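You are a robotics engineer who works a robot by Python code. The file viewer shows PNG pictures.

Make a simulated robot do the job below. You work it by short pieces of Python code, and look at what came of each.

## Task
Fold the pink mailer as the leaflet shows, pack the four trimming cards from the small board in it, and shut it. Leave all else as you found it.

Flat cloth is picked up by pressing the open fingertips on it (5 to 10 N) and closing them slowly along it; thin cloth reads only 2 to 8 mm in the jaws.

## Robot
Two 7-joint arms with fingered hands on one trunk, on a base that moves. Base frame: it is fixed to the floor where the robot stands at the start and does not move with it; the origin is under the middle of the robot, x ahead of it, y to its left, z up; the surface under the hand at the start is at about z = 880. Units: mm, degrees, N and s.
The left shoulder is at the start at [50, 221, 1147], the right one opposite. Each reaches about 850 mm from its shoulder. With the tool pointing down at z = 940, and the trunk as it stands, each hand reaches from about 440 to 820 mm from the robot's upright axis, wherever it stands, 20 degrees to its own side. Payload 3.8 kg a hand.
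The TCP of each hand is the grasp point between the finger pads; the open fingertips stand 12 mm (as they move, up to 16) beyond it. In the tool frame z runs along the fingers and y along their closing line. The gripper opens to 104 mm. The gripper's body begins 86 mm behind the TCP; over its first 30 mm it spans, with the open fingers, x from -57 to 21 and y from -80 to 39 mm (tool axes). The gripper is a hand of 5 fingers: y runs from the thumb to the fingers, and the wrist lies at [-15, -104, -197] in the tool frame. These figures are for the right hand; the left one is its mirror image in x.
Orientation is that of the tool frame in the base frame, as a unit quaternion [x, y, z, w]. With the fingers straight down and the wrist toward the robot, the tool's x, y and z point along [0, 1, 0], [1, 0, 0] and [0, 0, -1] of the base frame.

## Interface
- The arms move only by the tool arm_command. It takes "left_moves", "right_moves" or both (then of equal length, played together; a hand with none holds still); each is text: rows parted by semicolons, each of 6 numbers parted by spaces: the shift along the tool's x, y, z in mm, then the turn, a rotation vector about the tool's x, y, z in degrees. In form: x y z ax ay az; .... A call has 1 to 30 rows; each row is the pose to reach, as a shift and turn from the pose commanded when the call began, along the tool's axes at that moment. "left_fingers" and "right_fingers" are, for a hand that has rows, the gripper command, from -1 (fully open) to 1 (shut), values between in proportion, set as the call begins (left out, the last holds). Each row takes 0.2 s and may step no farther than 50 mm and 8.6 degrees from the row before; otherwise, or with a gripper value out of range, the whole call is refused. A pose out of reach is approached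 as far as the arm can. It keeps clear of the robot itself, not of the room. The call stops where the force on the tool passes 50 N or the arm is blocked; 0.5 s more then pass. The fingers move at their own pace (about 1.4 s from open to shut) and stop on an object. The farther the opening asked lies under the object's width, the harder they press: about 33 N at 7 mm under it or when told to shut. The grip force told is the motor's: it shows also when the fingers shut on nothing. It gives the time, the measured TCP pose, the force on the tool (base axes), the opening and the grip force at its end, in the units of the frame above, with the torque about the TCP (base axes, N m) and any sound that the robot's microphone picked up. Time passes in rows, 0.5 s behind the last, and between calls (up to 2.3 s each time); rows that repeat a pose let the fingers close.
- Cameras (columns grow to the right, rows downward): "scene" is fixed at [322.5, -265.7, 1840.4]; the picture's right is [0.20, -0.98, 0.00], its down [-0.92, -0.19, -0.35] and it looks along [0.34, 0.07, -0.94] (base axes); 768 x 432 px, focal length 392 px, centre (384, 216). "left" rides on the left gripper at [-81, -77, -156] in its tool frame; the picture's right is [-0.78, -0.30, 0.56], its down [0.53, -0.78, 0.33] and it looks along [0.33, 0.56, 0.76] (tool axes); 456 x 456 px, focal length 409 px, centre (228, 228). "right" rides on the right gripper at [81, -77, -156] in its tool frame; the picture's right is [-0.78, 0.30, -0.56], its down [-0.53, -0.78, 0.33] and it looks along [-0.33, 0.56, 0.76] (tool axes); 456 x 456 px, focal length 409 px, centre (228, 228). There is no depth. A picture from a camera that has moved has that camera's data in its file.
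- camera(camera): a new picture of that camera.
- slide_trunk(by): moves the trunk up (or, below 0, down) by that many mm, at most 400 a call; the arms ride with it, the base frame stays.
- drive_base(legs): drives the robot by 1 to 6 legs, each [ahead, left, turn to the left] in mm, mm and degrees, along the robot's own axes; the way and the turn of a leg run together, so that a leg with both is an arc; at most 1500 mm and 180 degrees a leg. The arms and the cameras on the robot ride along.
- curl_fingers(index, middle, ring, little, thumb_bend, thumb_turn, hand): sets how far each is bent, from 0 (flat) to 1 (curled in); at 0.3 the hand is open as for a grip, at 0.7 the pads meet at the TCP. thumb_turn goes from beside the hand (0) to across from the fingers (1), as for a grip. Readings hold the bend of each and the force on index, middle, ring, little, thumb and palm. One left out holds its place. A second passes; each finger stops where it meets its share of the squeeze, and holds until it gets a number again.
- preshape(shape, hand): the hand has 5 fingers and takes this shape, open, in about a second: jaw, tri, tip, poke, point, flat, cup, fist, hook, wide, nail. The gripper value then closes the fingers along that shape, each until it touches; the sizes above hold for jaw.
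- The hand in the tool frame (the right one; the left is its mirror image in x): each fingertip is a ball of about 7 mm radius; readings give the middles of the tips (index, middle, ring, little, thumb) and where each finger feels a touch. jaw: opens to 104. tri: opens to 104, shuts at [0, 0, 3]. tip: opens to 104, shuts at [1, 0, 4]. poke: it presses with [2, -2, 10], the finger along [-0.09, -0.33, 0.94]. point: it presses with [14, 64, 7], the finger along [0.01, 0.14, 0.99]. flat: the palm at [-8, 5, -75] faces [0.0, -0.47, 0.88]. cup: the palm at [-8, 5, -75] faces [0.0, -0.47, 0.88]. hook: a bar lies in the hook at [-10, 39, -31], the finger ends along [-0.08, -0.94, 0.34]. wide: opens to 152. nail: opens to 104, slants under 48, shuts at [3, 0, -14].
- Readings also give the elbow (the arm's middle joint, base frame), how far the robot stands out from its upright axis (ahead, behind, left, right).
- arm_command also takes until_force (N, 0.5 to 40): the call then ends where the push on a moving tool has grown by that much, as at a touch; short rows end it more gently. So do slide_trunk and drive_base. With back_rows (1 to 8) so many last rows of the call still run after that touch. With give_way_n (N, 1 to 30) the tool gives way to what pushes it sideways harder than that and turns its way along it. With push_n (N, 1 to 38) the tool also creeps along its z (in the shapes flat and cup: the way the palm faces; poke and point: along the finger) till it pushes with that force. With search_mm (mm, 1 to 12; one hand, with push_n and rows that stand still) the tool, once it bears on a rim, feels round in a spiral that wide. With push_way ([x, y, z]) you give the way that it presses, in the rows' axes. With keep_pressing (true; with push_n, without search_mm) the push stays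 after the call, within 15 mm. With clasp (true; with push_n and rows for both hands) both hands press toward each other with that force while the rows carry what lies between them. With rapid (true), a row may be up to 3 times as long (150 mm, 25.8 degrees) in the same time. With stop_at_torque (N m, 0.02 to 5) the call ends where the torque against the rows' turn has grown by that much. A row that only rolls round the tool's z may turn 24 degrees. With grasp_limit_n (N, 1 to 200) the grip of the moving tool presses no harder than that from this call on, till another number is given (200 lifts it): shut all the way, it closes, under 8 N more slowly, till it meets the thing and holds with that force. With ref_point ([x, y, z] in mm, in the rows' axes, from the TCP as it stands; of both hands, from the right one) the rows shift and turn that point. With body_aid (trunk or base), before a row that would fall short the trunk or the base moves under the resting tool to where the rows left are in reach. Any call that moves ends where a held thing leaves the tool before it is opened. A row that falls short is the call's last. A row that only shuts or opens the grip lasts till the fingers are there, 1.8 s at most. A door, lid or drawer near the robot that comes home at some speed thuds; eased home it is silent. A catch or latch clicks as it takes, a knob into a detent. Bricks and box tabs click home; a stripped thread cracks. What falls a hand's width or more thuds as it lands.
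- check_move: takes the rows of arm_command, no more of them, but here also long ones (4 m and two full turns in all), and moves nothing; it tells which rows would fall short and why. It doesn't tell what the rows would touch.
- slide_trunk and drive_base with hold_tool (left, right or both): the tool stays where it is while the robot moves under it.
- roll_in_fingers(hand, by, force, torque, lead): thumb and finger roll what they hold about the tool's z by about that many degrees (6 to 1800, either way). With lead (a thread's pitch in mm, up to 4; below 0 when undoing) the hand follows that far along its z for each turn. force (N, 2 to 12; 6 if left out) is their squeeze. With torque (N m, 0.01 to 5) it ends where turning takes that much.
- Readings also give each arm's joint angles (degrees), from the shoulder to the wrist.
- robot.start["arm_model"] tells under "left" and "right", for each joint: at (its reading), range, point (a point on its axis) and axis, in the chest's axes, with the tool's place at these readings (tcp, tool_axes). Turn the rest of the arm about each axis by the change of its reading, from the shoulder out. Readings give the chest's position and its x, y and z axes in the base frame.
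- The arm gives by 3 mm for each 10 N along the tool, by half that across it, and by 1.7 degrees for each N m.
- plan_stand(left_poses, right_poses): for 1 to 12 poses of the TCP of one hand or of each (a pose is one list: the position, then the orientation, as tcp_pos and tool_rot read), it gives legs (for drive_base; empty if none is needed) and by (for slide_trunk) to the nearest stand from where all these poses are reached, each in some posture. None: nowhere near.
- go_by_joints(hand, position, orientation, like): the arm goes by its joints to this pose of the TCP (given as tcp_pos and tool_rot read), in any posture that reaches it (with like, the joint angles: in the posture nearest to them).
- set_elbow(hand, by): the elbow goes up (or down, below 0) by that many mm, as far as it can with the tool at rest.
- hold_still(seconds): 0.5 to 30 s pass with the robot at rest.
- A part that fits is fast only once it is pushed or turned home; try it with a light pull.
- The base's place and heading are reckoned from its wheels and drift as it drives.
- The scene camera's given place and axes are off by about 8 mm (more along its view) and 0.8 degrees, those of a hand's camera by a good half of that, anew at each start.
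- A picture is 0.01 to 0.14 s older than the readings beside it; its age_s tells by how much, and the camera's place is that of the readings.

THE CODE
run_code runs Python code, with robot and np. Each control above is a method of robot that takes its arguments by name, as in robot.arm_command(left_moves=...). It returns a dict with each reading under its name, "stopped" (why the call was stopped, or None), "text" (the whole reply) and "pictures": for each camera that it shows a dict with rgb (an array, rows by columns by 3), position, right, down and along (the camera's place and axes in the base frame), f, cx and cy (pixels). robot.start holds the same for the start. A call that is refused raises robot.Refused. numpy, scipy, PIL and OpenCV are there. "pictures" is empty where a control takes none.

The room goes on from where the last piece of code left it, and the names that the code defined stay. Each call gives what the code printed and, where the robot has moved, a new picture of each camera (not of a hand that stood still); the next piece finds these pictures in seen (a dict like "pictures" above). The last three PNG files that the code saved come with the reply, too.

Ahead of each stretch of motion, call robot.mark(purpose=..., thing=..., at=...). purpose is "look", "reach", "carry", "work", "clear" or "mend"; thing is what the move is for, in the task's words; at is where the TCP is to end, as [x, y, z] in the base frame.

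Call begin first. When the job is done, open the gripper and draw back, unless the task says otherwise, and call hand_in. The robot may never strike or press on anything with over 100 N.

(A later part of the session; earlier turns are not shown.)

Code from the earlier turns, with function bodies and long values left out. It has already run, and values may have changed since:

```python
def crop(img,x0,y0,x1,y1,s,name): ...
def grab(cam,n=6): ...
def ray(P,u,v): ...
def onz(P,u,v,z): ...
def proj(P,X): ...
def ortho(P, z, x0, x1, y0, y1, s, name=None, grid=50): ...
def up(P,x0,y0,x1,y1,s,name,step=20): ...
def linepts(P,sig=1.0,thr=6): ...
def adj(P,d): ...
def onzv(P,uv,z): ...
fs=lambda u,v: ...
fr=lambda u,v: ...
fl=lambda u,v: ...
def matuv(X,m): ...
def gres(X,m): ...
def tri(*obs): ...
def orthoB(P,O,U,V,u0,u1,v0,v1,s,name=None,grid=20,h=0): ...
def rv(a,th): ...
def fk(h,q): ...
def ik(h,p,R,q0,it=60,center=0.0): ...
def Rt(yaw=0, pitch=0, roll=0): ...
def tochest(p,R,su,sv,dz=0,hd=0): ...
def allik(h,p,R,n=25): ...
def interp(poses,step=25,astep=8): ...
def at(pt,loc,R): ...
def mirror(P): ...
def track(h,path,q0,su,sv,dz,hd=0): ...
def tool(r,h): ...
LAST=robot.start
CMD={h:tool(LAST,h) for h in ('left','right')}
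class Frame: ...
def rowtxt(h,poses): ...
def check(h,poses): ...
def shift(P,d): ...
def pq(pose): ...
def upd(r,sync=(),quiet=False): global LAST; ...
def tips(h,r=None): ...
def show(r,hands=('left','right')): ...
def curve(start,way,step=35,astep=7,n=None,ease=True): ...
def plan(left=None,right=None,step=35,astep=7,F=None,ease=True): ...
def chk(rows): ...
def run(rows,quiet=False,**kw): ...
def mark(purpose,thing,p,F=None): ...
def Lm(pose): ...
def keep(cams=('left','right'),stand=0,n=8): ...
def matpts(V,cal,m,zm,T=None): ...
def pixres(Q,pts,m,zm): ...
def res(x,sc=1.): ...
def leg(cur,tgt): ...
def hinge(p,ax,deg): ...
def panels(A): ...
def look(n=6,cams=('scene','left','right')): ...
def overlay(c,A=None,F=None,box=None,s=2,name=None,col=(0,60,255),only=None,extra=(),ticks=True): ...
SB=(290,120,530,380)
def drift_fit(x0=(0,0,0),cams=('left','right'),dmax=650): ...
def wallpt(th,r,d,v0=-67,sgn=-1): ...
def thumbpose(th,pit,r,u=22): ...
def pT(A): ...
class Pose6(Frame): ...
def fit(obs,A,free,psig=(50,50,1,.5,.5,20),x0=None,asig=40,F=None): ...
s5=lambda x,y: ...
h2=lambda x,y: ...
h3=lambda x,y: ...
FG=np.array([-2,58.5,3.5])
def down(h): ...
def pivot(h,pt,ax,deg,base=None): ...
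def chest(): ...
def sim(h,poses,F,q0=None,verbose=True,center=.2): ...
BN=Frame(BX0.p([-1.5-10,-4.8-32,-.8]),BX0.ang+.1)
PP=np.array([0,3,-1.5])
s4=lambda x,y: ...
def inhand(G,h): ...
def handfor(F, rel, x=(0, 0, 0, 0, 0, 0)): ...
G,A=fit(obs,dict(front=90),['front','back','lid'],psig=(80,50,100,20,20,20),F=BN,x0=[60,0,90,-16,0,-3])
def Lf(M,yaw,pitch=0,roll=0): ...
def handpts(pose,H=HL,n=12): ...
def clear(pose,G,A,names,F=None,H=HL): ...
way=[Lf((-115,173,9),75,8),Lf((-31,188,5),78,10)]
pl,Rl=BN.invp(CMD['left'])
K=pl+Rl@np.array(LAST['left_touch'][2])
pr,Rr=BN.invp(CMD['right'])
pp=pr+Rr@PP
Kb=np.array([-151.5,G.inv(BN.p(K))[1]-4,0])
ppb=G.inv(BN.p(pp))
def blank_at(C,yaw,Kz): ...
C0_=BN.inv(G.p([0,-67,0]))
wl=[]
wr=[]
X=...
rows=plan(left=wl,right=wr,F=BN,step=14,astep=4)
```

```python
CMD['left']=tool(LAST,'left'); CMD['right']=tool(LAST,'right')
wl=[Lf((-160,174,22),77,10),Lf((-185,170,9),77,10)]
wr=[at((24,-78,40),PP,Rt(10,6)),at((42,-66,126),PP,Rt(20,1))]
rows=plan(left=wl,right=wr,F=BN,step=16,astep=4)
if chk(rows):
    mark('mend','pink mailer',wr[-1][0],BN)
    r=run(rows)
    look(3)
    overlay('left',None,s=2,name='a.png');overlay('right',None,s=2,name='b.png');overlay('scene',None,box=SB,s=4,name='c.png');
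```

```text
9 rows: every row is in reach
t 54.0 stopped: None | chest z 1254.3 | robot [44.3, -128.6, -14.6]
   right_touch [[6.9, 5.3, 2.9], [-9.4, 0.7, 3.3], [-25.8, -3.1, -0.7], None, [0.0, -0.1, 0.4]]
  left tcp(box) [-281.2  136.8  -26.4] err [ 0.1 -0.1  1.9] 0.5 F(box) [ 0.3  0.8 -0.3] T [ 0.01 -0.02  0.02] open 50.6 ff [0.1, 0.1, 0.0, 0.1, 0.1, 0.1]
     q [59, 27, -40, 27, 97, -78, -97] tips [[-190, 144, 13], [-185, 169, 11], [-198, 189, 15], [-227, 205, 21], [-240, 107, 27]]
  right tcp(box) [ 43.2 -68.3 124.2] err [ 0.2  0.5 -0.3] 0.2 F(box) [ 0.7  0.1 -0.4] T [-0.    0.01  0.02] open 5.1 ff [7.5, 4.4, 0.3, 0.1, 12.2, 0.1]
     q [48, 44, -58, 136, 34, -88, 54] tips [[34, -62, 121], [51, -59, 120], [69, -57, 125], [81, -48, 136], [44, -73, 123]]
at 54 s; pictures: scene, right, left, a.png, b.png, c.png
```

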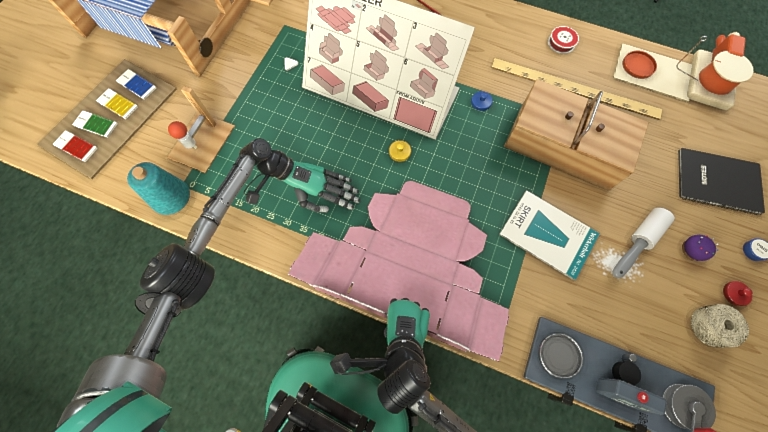

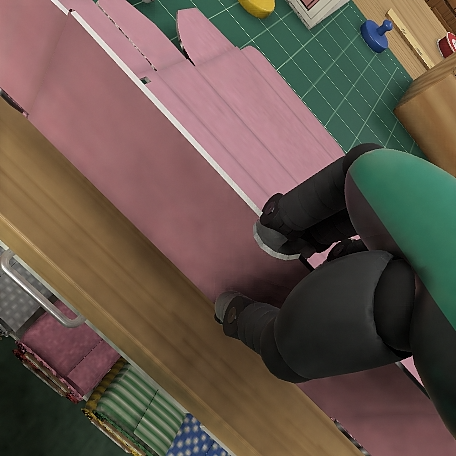

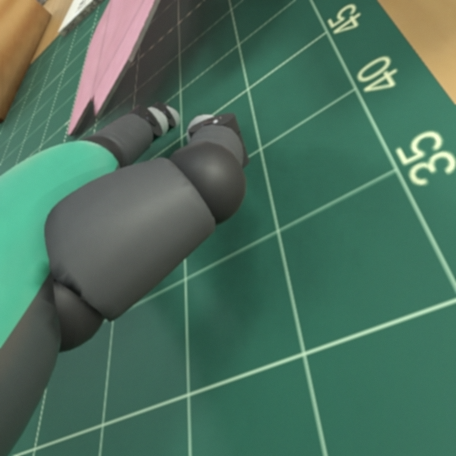

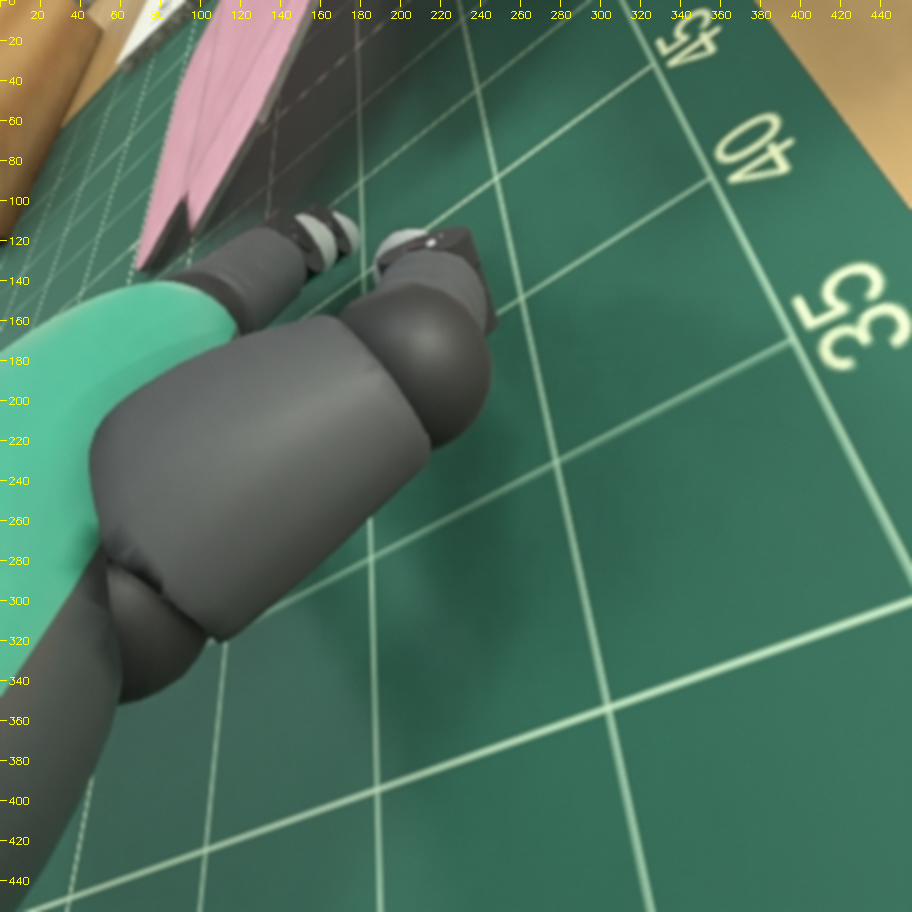

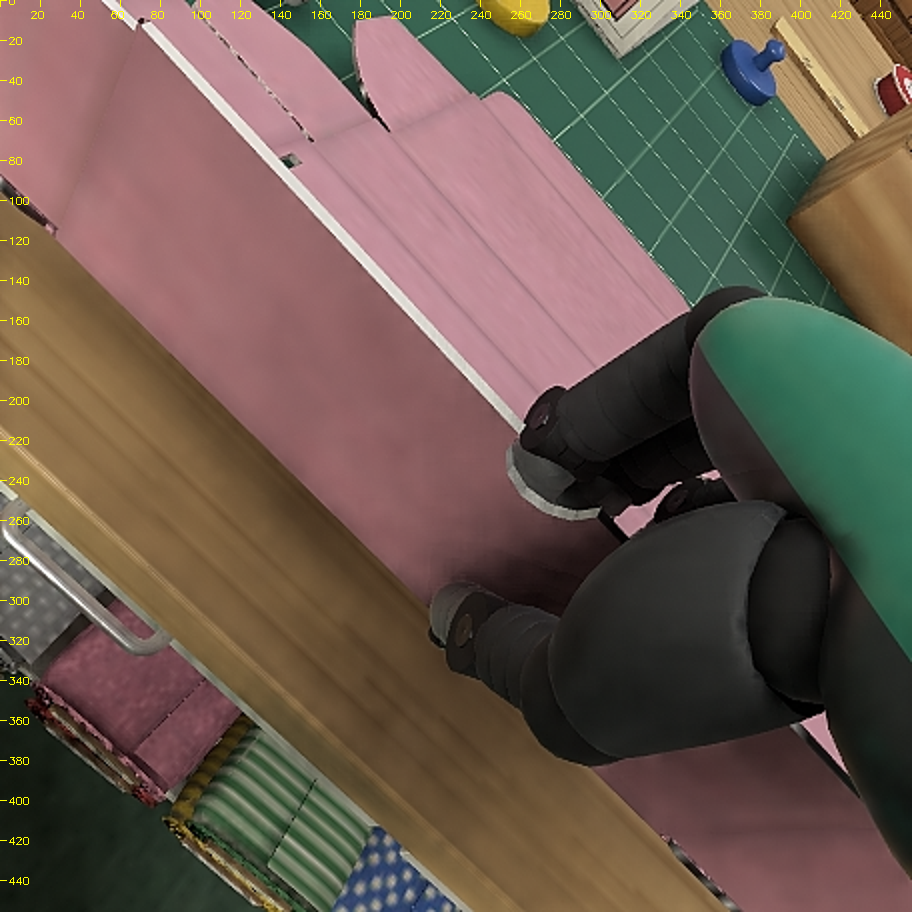

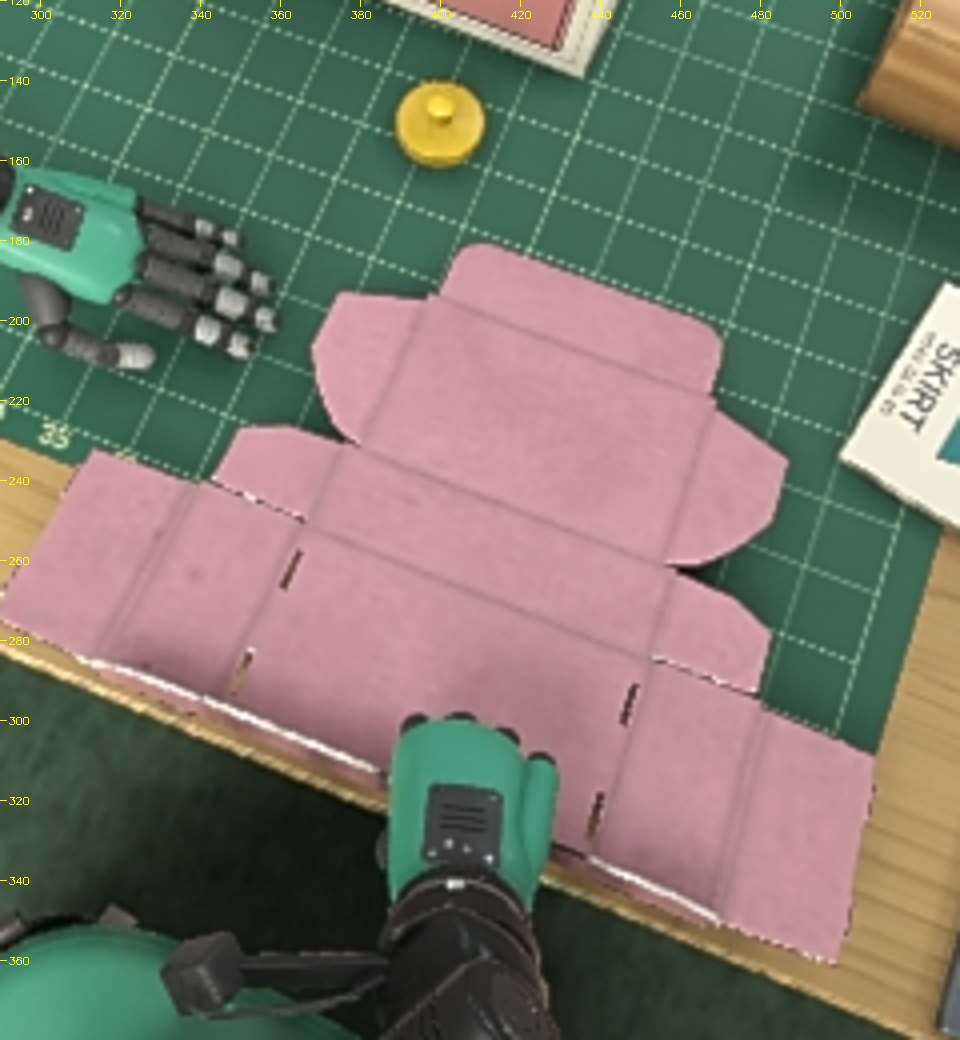

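```python
obs=[('scene',s4(338,293),'wingL',(-151.5,236)),('scene',s4(790,462),'wingR',(151.5,236)),('scene',s4(629,704),'floor',(102,35.5)),('scene',s4(291,569),'floor',(-102,35.5)),('scene',s4(242,671),'floor',(-102,-35.5)),('scene',s4(596,816),'floor',(102,-35.5)),
('scene',s4(877,757),'innR',(240,62)),('scene',s4(837,964),'innR',(240,-62)),('scene',s4(91,450),'innL',(-240,62)),('scene',s4(772,632),'ebR',(168,112)),
('right',h2(314,141),'floor',(-106,68)),('right',h2(146,20),'front',(-105.5,-130)),('right',h2(526,424),'front',(-10,-130)),('right',h2(390,131),'lid',(-97,132)),('right',h2(390,17),'wingL',(-151.5,236)),
('left',h2(189,232),'wingL',(-151.5,236))]
G,A=fit(obs,dict(front=90),['front','back','lid'],psig=(80,50,100,20,20,20),F=BN,x0=[30,0,90,-16,0,3])
pn=panels(A)
for k in('wingL','ebL'): print(k,BN.inv(G.p(pn[k])).round().tolist())
for (ub,vb,yaw,pit) in((-104,200,72,12),(-104,200,70,14),(-100,200,72,16),(-104,198,68,14)):
    M=BN.inv(G.p([ub,vb,0])); M[2]=5.5
    P=Lf(M,yaw,pit); print(ub,vb,yaw,pit,M.round(),{k:(float(v[0]),)+v[1:] for k,v in clear(P,G,A,['wingL','ebL','lid','innL','back']).items()})
    sim('left',[P],BN)
```

```text
pose [ 22.4  -6.9  88.1 -17.1  -0.4   5.4] {'front': '81.0±1.3', 'back': '2.3±1.7', 'lid': '-1.7±2.0'} res [ 1.3 -2.1 -0.6 -2.5  1.1 -0.   0.7  0.1  0.2  1.8  0.3  1.4  0.7 -0.1  0.9  3.1  1.5 -1.7  0.8  0.6 -4.7 -0.2  0.6 -1.4 -0.8  0.8 -1.1 -1.1 -1.9
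 -1.6  0.6  2.9]
wingL [[-86.0, 111.0, 52.0], [-102.0, 114.0, 51.0], [-115.0, 123.0, 48.0], [-127.0, 136.0, 44.0], [-146.0, 162.0, 36.0], [-150.0, 204.0, 23.0], [-98.0, 227.0, 18.0]]
ebL [[-89.0, 49.0, 69.0], [-146.0, 44.0, 69.0], [-152.0, 48.0, 68.0], [-155.0, 84.0, 58.0], [-132.0, 101.0, 54.0], [-94.0, 106.0, 54.0]]
-104 200 72 12 [-100.  174.    6.] {'i': (11.7, 'wingL', 5, -22), 'm': (2.5, 'wingL', 7, -12), 'r': (-1.4, 'wingL', 5, -9), 'l': (-1.5, 'wingL', 1, -8), 't': (24.2, 'ebL', 6, -28)}
  e0 m48 [48, 27, -37, 50, 92, -67, -79] reach 587 elbow [-348. -220.  197.]
-104 200 70 14 [-100.  174.    6.] {'i': (13.6, 'wingL', 5, -24), 'm': (4.9, 'wingL', 7, -14), 'r': (0.7, 'wingL', 5, -11), 'l': (0.8, 'wingL', 1, -10), 't': (25.5, 'ebL', 6, -32)}
  e0 m50 [45, 28, -35, 52, 92, -65, -78] reach 582 elbow [-351. -230.  188.]
-100 200 72 16 [-96. 174.   6.] {'i': (14.1, 'wingL', 6, -24), 'm': (4.7, 'wingL', 7, -15), 'r': (1.6, 'wingL', 5, -12), 'l': (0.8, 'wingL', 2, -10), 't': (28.6, 'ebL', 6, -35)}
  e0 m44 [47, 25, -34, 46, 94, -67, -84] reach 593 elbow [-339. -221.  191.]
-104 198 68 14 [-99. 172.   6.] {'i': (14.6, 'wingL', 5, -25), 'm': (5.9, 'wingL', 6, -17), 'r': (1.8, 'wingL', 5, -12), 'l': (2.2, 'wingL', 1, -11), 't': (23.8, 'ebL', 6, -34)}
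  e0 m52 [43, 29, -35, 57, 92, -63, -74] reach 573 elbow [-359. -240.  183.]
at 54 s; pictures: none, as the robot has not moved
```

```python
CMD['left']=tool(LAST,'left'); CMD['right']=tool(LAST,'right')
way=[Lf((-150,168,7),74,13),Lf((-96,175,6),71,15)]
rows=plan(left=way,F=BN,step=20)
if chk(rows):
    mark('reach','lid of the pink mailer',way[-1][0],BN)
    r=run(rows)
    ppb=G.inv(CMD['right'][0]+CMD['right'][1]@PP); print(ppb)
    pp=BN.inv(CMD['right'][0]+CMD['right'][1]@PP); print(pp)
    wr=[at(pp+[0,-2,-35],PP,Rt(22,3)),at(pp+[0,-3,-72],PP,Rt(23,5)),at((pp[0],pp[1]-1,18),PP,Rt(23,7))]
    wl=[Lf((-96,181,12),71,15),Lf((-97,188,18),70.5,15),Lf((-98,195,24),70,15)]
    rows=plan(left=wl,right=wr,F=BN,step=14,astep=4)
    if chk(rows):
        mark('carry','pink mailer',wr[-1][0],BN)
        r=run(rows)
    look(3)
    overlay('left',None,s=2,name='a.png');overlay('right',None,s=2,name='b.png');overlay('scene',None,box=SB,s=4,name='c.png');
```

```text
6 rows: every row is in reach
t 55.8 stopped: None | chest z 1252.0 | robot [44.3, -128.6, -14.6]
   left_touch [None, None, [33.1, 78.0, -53.0], None, None]
   right_touch [[6.5, 6.1, 3.4], [-9.2, 1.1, 2.6], None, None, [0.6, -0.9, 0.3]]
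  left tcp(box) [-185.3  133.   -41.7] err [-0.5 -0.2 -1.7] 0.3 F(box) [ 0.3 -0.1  0.2] T [-0.01  0.01  0.01] open 49.9 ff [0.0, 0.0, 0.3, 0.0, 0.0, 0.0]
     q [48, 29, -42, 50, 100, -63, -80] tips [[-100, 149, 6], [-96, 175, 4], [-112, 193, 7], [-143, 205, 11], [-147, 108, 14]]
  right tcp(box) [ 43.2 -68.  123.9] err [ 0.   0.2 -0.3] 0.2 F(box) [0.1 0.1 0.1] T [ 0.02  0.01 -0.08] open 5.2 ff [8.9, 3.5, 0.0, 0.0, 12.5, 0.1]
     q [49, 44, -58, 136, 35, -88, 54] tips [[34, -61, 122], [51, -59, 121], [68, -57, 125], [81, -48, 136], [43, -74, 123]]
[ 13.94 -68.61  18.41]
[ 42.17 -65.46 125.75]
9 rows: every row is in reach
t 58.1 stopped: None | chest z 1252.6 | robot [44.3, -128.6, -14.6]
   left_touch [None, [7.4, 75.6, -58.1], None, None, None]
   right_touch [[6.7, 4.5, 3.5], [-7.5, -0.1, 5.0], None, None, [0.4, -1.3, -0.2]]
  left tcp(box) [-184.6  153.2  -23.5] err [ 1.5  1.5 -1.5] 0.3 F(box) [ 0.5  0.6 -0.7] T [-0.    0.05  0.  ] open 50.3 ff [0.0, 0.6, 0.0, 0.0, 0.1, 0.0]
     q [52, 27, -42, 45, 99, -65, -80] tips [[-99, 171, 24], [-96, 197, 22], [-112, 214, 25], [-143, 226, 29], [-146, 127, 32]]
  right tcp(box) [ 43.  -69.9  15.7] err [-0.3 -0.8 -0.5] 0.2 F(box) [-1.  -0.3  0.9] T [ 0.06 -0.02 -0.09] open 5.2 ff [9.2, 4.2, 0.0, 0.0, 13.0, 0.0]
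     q [35, 49, -67, 131, 13, -66, 56] tips [[33, -63, 14], [50, -60, 13], [67, -57, 17], [80, -49, 28], [43, -76, 15]]
at 58 s; pictures: scene, right, left, a.png, b.png, c.png
```

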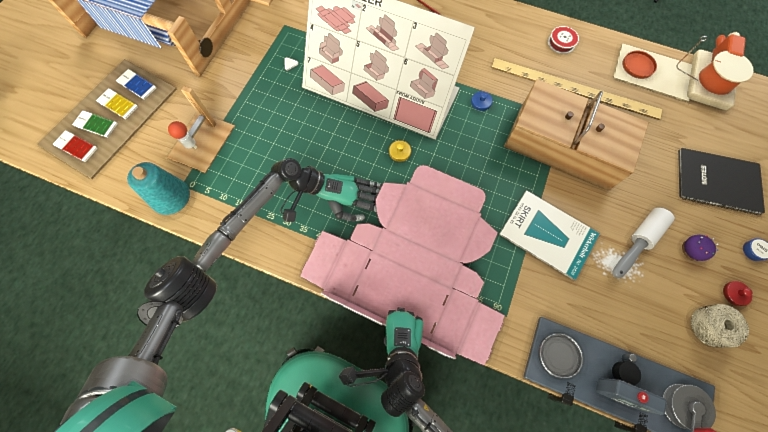

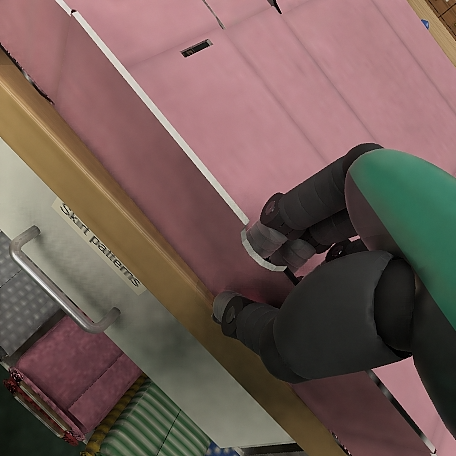

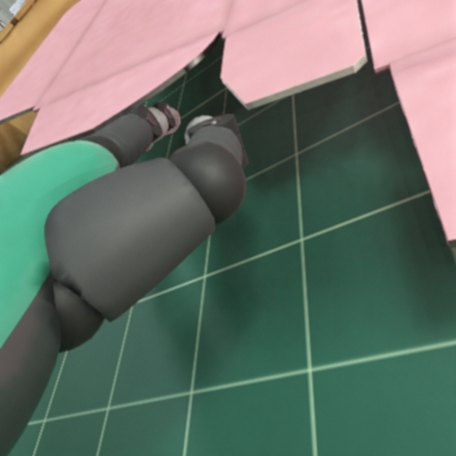

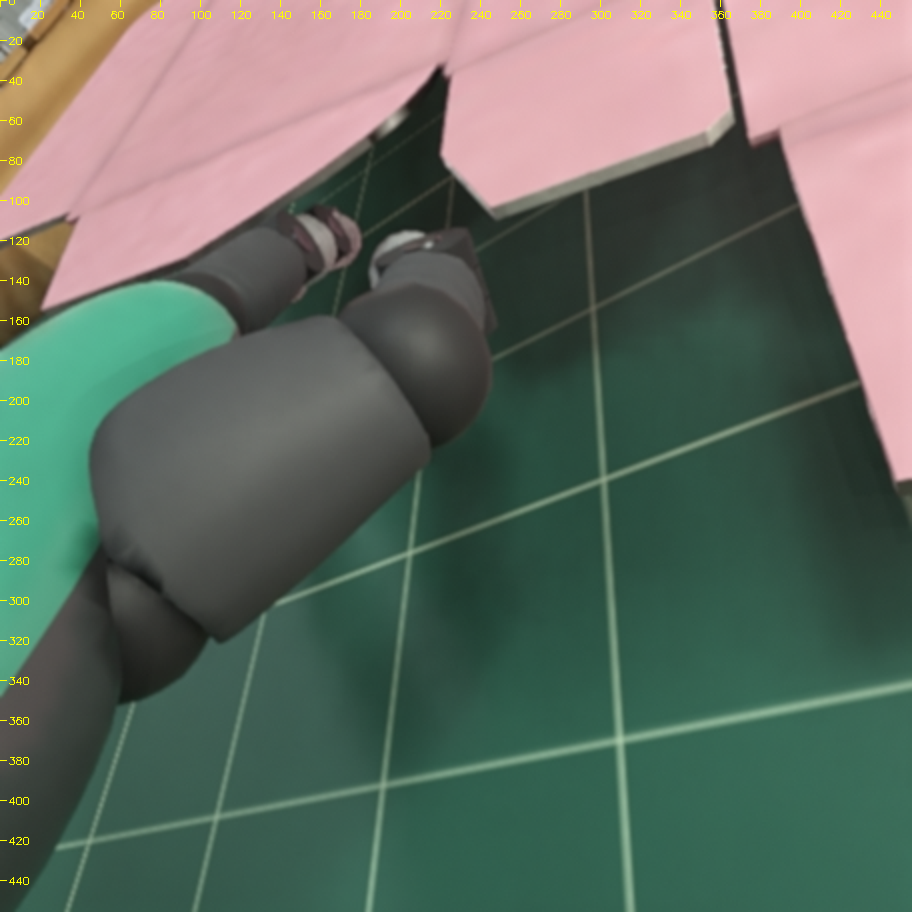

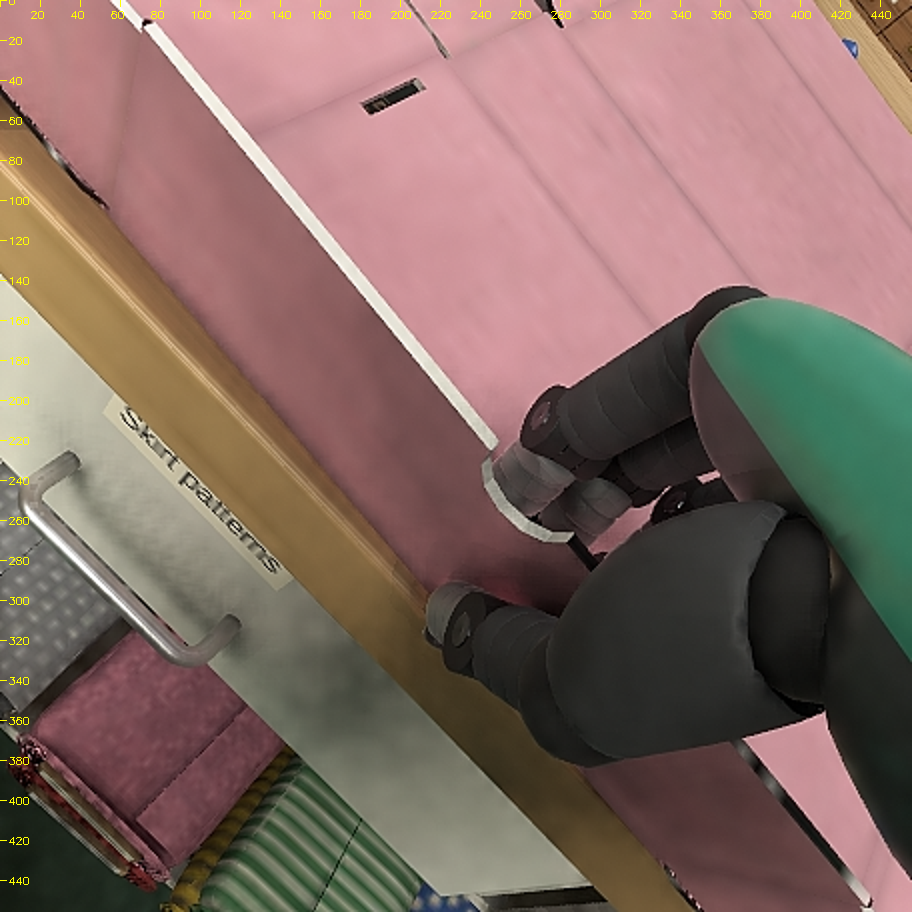

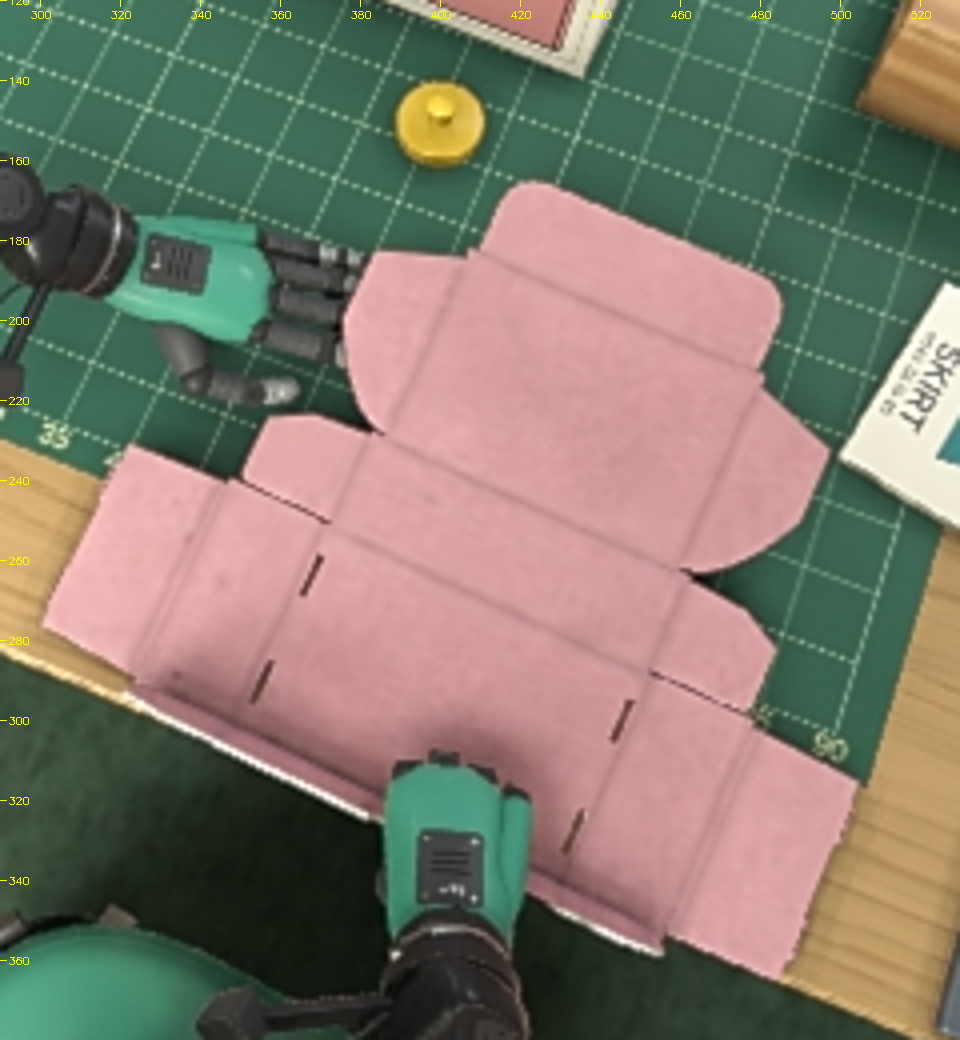

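```python
obs=[('scene',s4(375,252),'wingL',(-151.5,236)),('scene',s4(830,452),'wingR',(151.5,236)),('scene',s4(623,720),'floor',(102,35.5)),('scene',s4(311,575),'floor',(-102,35.5)),('scene',s4(262,682),'floor',(-102,-35.5)),('scene',s4(573,832),'floor',(102,-35.5)),
('scene',s4(858,783),'innR',(240,62)),('scene',s4(779,980),'innR',(240,-62)),('scene',s4(127,444),'innL',(-240,62)),('scene',s4(43,625),'innL',(-240,-62)),('scene',s4(778,651),'ebR',(168,112)),
('right',h2(447,56),'floor',(-106,68)),('right',h2(392,96),'floor',(-102,35.5)),('right',h2(152,20),'front',(-105.5,-130)),('right',h2(498,440),'front',(-10,-130)),
('left',h2(43,308),'wingL',(-151.5,236)),('left',h2(493,207),'ebL',(-168,112)),('left',h2(442,154),'ebL',(-143,126.5)),('left',h2(749,140),'sideL',(-172,68.5)),('left',h2(897,480),'innL',(-240,62))]
G,A=fit(obs,dict(front=90),['front','back','lid','wingL'],psig=(80,50,100,20,20,20),F=BN,x0=[30,0,10,8,0,3])
print(BN.inv(G.p([[0,-67,0],[-108,-67,0],[108,-67,0],[0,67,0]])))
print(G.inv(tips('left')))
overlay('left',A,G,s=2,name='a.png');
```

```text
pose [24.4 -0.2 12.3 11.8  1.3  1.8] {'front': '91.9±0.9', 'back': '-0.6±1.0', 'lid': '-2.6±1.9', 'wingL': '10.3±3.4'} res [ 2.5 -3.4  0.4 -1.3 -0.1  0.2  0.8 -0.5 -0.  -0.   0.5  0.2  1.2 -1.1 -1.7  1.2  1.9 -2.1 -1.5 -0.5 -0.1 -1.  -1.6 -0.1 -2.   0.2  0.2 -0.   0.4
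  0.8  0.   0.4  1.1 -0.7 -0.1  0.2  2.  -5.  -0.7  1.2]
[[ 26.41 -65.76  -1.37]
 [-81.51 -69.47   0.75]
 [134.32 -62.06  -3.49]
 [ 22.44  65.35  26.01]]
[[-117.97  173.36  -26.51]
 [-114.24  198.15  -33.39]
 [-129.35  216.28  -34.4 ]
 [-160.26  229.86  -33.88]
 [-166.75  134.02  -10.83]]
at 58 s; pictures: a.png
```

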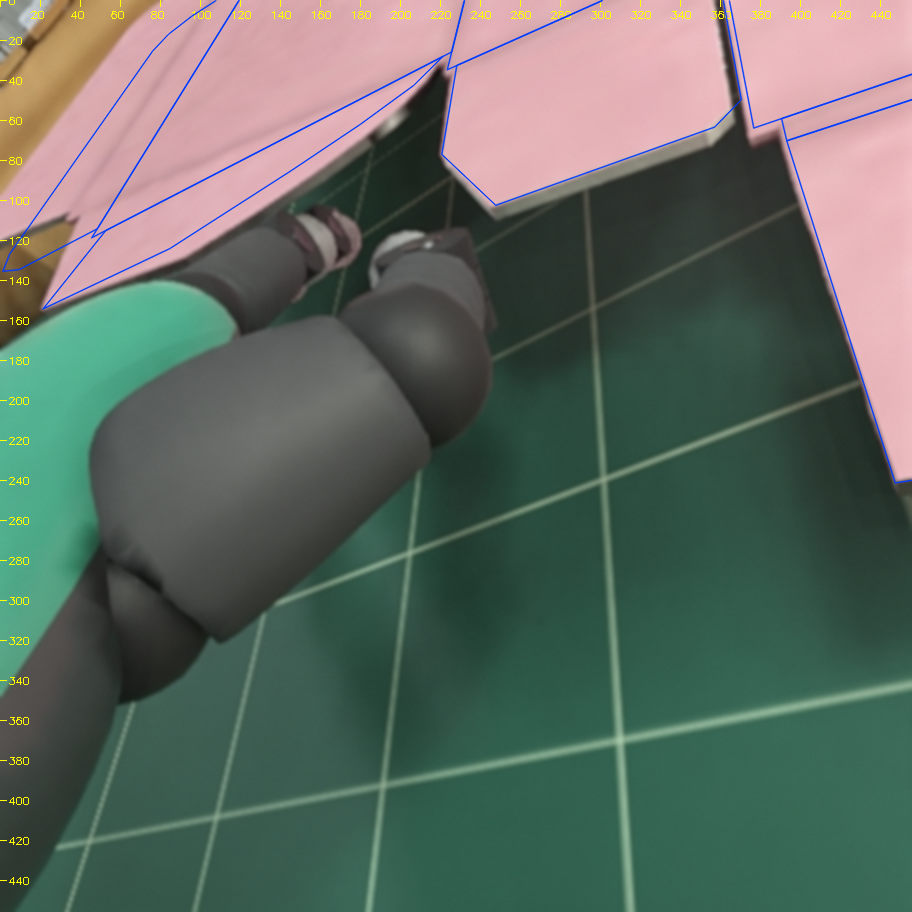

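```python
HL={'i':((-12.7,95.6,-23.7),(-8,30,-78)),'m':((10.6,106.2,-19.2),(10,34,-80)),'r':((32.3,98.5,-24.5),(28,30,-80)),'l':((54.4,73.5,-34),(45,18,-80)),'t':((-38,39,-47),(-52,-5,-72))}
CMD['left']=tool(LAST,'left'); CMD['right']=tool(LAST,'right')
BX=Frame(BN.p([24.4,1.2,-1.5]),BN.ang+1.8)
Kt=np.array(LAST['left_touch'][1]); pl,Rl=BN.invp(CMD['left']); K=pl+Rl@Kt; print(K)
Rn=Lf((0,0,0),67,32)[1]; PL=(K+[0,0,3]-Rn@Kt,Rn); print((PL[0]+PL[1]@[10.6,106.2,-19.2]).round())
print({k:(float(v[0]),)+v[1:] for k,v in clear(PL,G,{**A,'wingL':0,'lid':0},['wingL','ebL','lid','innL','back'],H=HL).items()})
pr,Rr=BN.invp(CMD['right'])
rows=plan(left=[PL],right=[at(pr+Rr@PP,PP,Rt(18,7))],F=BN,step=12,astep=4)
if chk(rows):
    mark('work','lid of the pink mailer',PL[0],BN)
    r=run(rows)
    look(2)
    overlay('left',A,G,s=2,name='a.png');overlay('scene',A,G,box=SB,s=4,name='c.png');
```

```text
[-132.68  180.23   52.08]
[-91. 201.  38.]
{'i': (-2.0, 'wingL', 4, -9), 'm': (-1.9, 'wingL', 5, -9), 'r': (4.3, 'wingL', 4, -15), 'l': (19.0, 'wingL', 0, -28), 't': (6.2, 'ebL', 5, -15)}
6 rows: every row is in reach
t 59.7 stopped: None | chest z 1253.9 | robot [44.3, -128.6, -14.6]
   left_touch [[-13.1, 77.8, -52.1], None, None, None, None]
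   right_touch [[6.7, 4.7, 4.5], [-9.4, 0.6, 4.2], None, None, [1.2, -0.4, -0.5]]
  left tcp(box) [-180.8  164.   -33.2] err [-1.  -0.9 -0.5] 0.4 F(box) [ 1.   0.4 -0.4] T [-0.02  0.03  0.03] open 50.2 ff [0.7, 0.0, 0.1, 0.1, 0.0, 0.0]
     q [47, 21, -31, 36, 111, -64, -97] tips [[-113, 178, 38], [-111, 203, 39], [-127, 220, 40], [-159, 231, 36], [-157, 133, 28]]
  right tcp(box) [ 16.2 -71.5  17.2] err [ 0.1  0.2 -0. ] 0.4 F(box) [ 0.6 -0.9  0.3] T [ 0.06 -0.05 -0.01] open 5.3 ff [7.4, 4.7, 0.0, 0.1, 12.4, 0.0]
     q [35, 47, -68, 131, 10, -71, 60] tips [[7, -63, 16], [24, -63, 15], [41, -62, 18], [55, -55, 30], [16, -77, 16]]
at 60 s; pictures: scene, right, left, a.png, c.png
```

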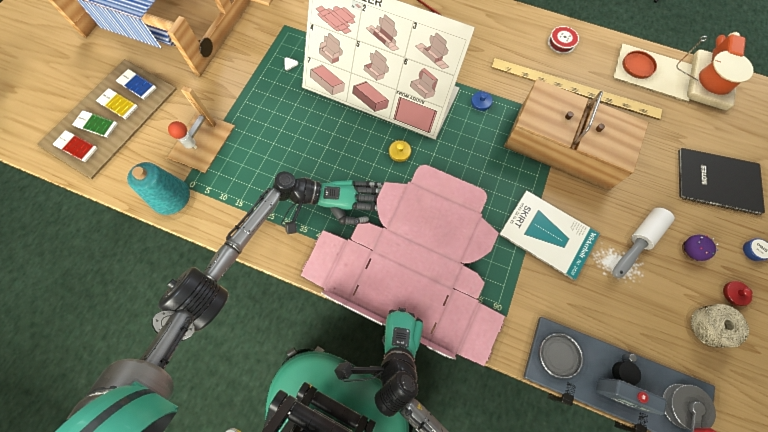

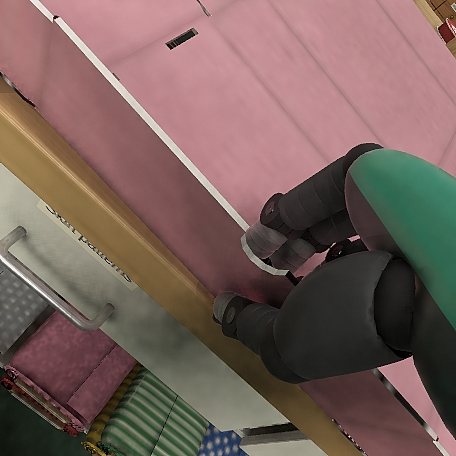

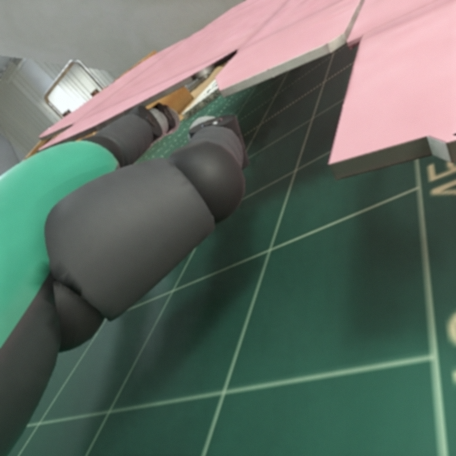

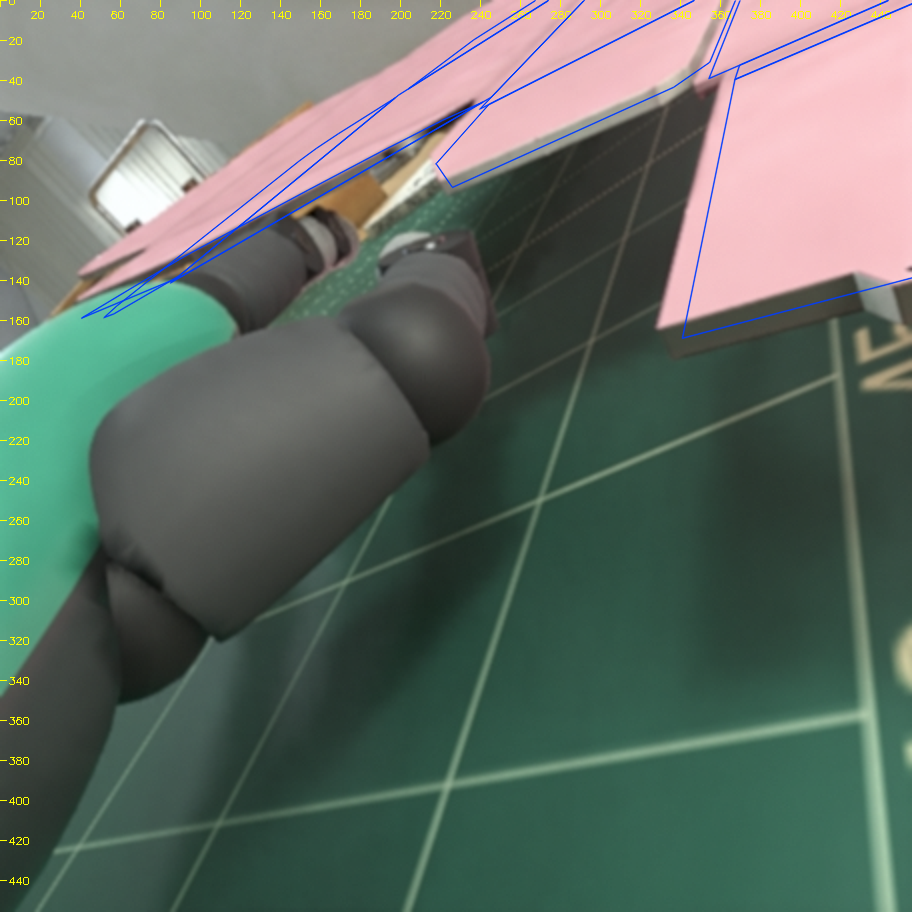

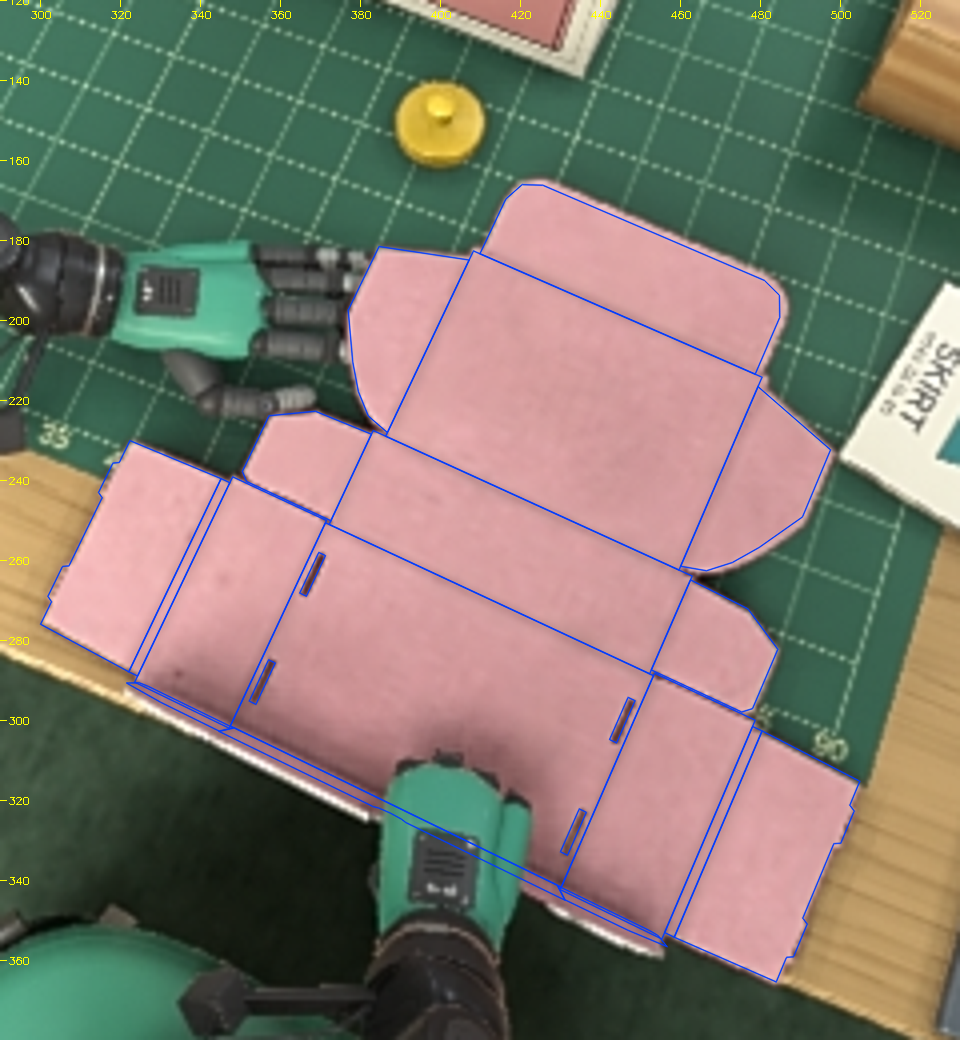

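```python
CMD['right']=tool(LAST,'right')
p0=BX.invp(CMD['right'])
wr=[(p0[0]+[-3,0,4],p0[1]),at((-12,-14,27),FG,Rt(6,9)),at((-24,-17,19),FG,Rt(2,10)),at((-25,-18,5),FG,Rt(2,10))]
rows=plan(right=wr,step=11,astep=4)
rows['right']=[CMD['right']]+rows['right']
if chk(rows):
    mark('work','floor of the pink mailer',wr[-1][0])
    r=run(rows,right_fingers=-1,grasp_limit_n=200)
    r=run({'right':[CMD['right']]*5},push_n=24,push_way=down('right'),keep_pressing=True)
    look(3)
    overlay('left',dict(front=90,back=22),s=2,name='a.png');overlay('right',dict(front=90,back=22),s=2,name='b.png');overlay('scene',dict(front=90,back=22),box=SB,s=4,name='c.png');
```

```text
9 rows: every row is in reach
t 66.1 stopped: None | chest z 1253.2 | robot [44.3, -128.6, -14.6]
   left_touch [[-14.7, 78.4, -48.1], None, None, None, None]
   right_touch [[6.0, 57.3, 8.6], [-9.1, 65.1, 10.0], None, None, None]
  left tcp(box) [-181.7  162.2  -33.1] err [-1.9 -2.7 -0.4] 0.3 F(box) [ 0.4  0.7 -2.6] T [0.04 0.09 0.01] open 49.6 ff [2.4, 0.0, 0.0, 0.1, 0.0, 0.0]
     q [47, 21, -31, 36, 111, -64, -97] tips [[-113, 176, 36], [-111, 201, 39], [-128, 218, 40], [-159, 229, 36], [-158, 130, 28]]
  right tcp(box) [-24.7 -75.1   3.8] err [0.3 1.1 5.5] 1.5 F(box) [ 1.7 -1.8  9.8] T [ 0.62 -0.08 -0.14] open 103.5 ff [0.3, 9.3, 0.0, 0.0, 0.0, 0.1]
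     q [31, 32, -73, 125, -10, -86, 73] tips [[-32, -18, 12], [-14, -13, 13], [1, -16, 16], [18, -21, 33], [-23, -133, -11]]
t 67.6 stopped: None | chest z 1253.1 | robot [44.3, -128.6, -14.6]
   left_mean force [0.08, 0.77, -3.35]
   left_touch [[-14.5, 84.9, -41.0], None, None, None, None]
   right_mean force [-3.12, -3.12, 15.92]
   right_touch [[6.5, 58.9, 8.9], [-10.0, 65.2, 10.4], None, None, None]
  left tcp(box) [-180.5  161.4  -31.5] err [-0.7 -3.5  1.2] 0.2 F(box) [-0.2 -0.4 -3.9] T [-0.01  0.12  0.  ] open 49.5 ff [3.0, 0.0, 0.0, 0.1, 0.1, 0.0]
     q [47, 21, -31, 36, 111, -64, -97] tips [[-112, 176, 37], [-110, 201, 41], [-126, 217, 41], [-158, 229, 38], [-157, 130, 30]]
  right tcp(box) [-23.9 -75.5  -4.7] err [0. 0. 0.] 0.0 F(box) [ 4.  -3.2 19.3] T [ 1.33 -0.17 -0.3 ] open 101.7 ff [0.5, 19.2, 0.0, 0.0, 0.1, 0.1]
     q [30, 32, -74, 124, -13, -85, 75] tips [[-31, -18, 6], [-13, -14, 7], [2, -17, 10], [19, -23, 26], [-23, -133, -21]]
at 68 s; pictures: scene, right, a.png, b.png, c.png
```

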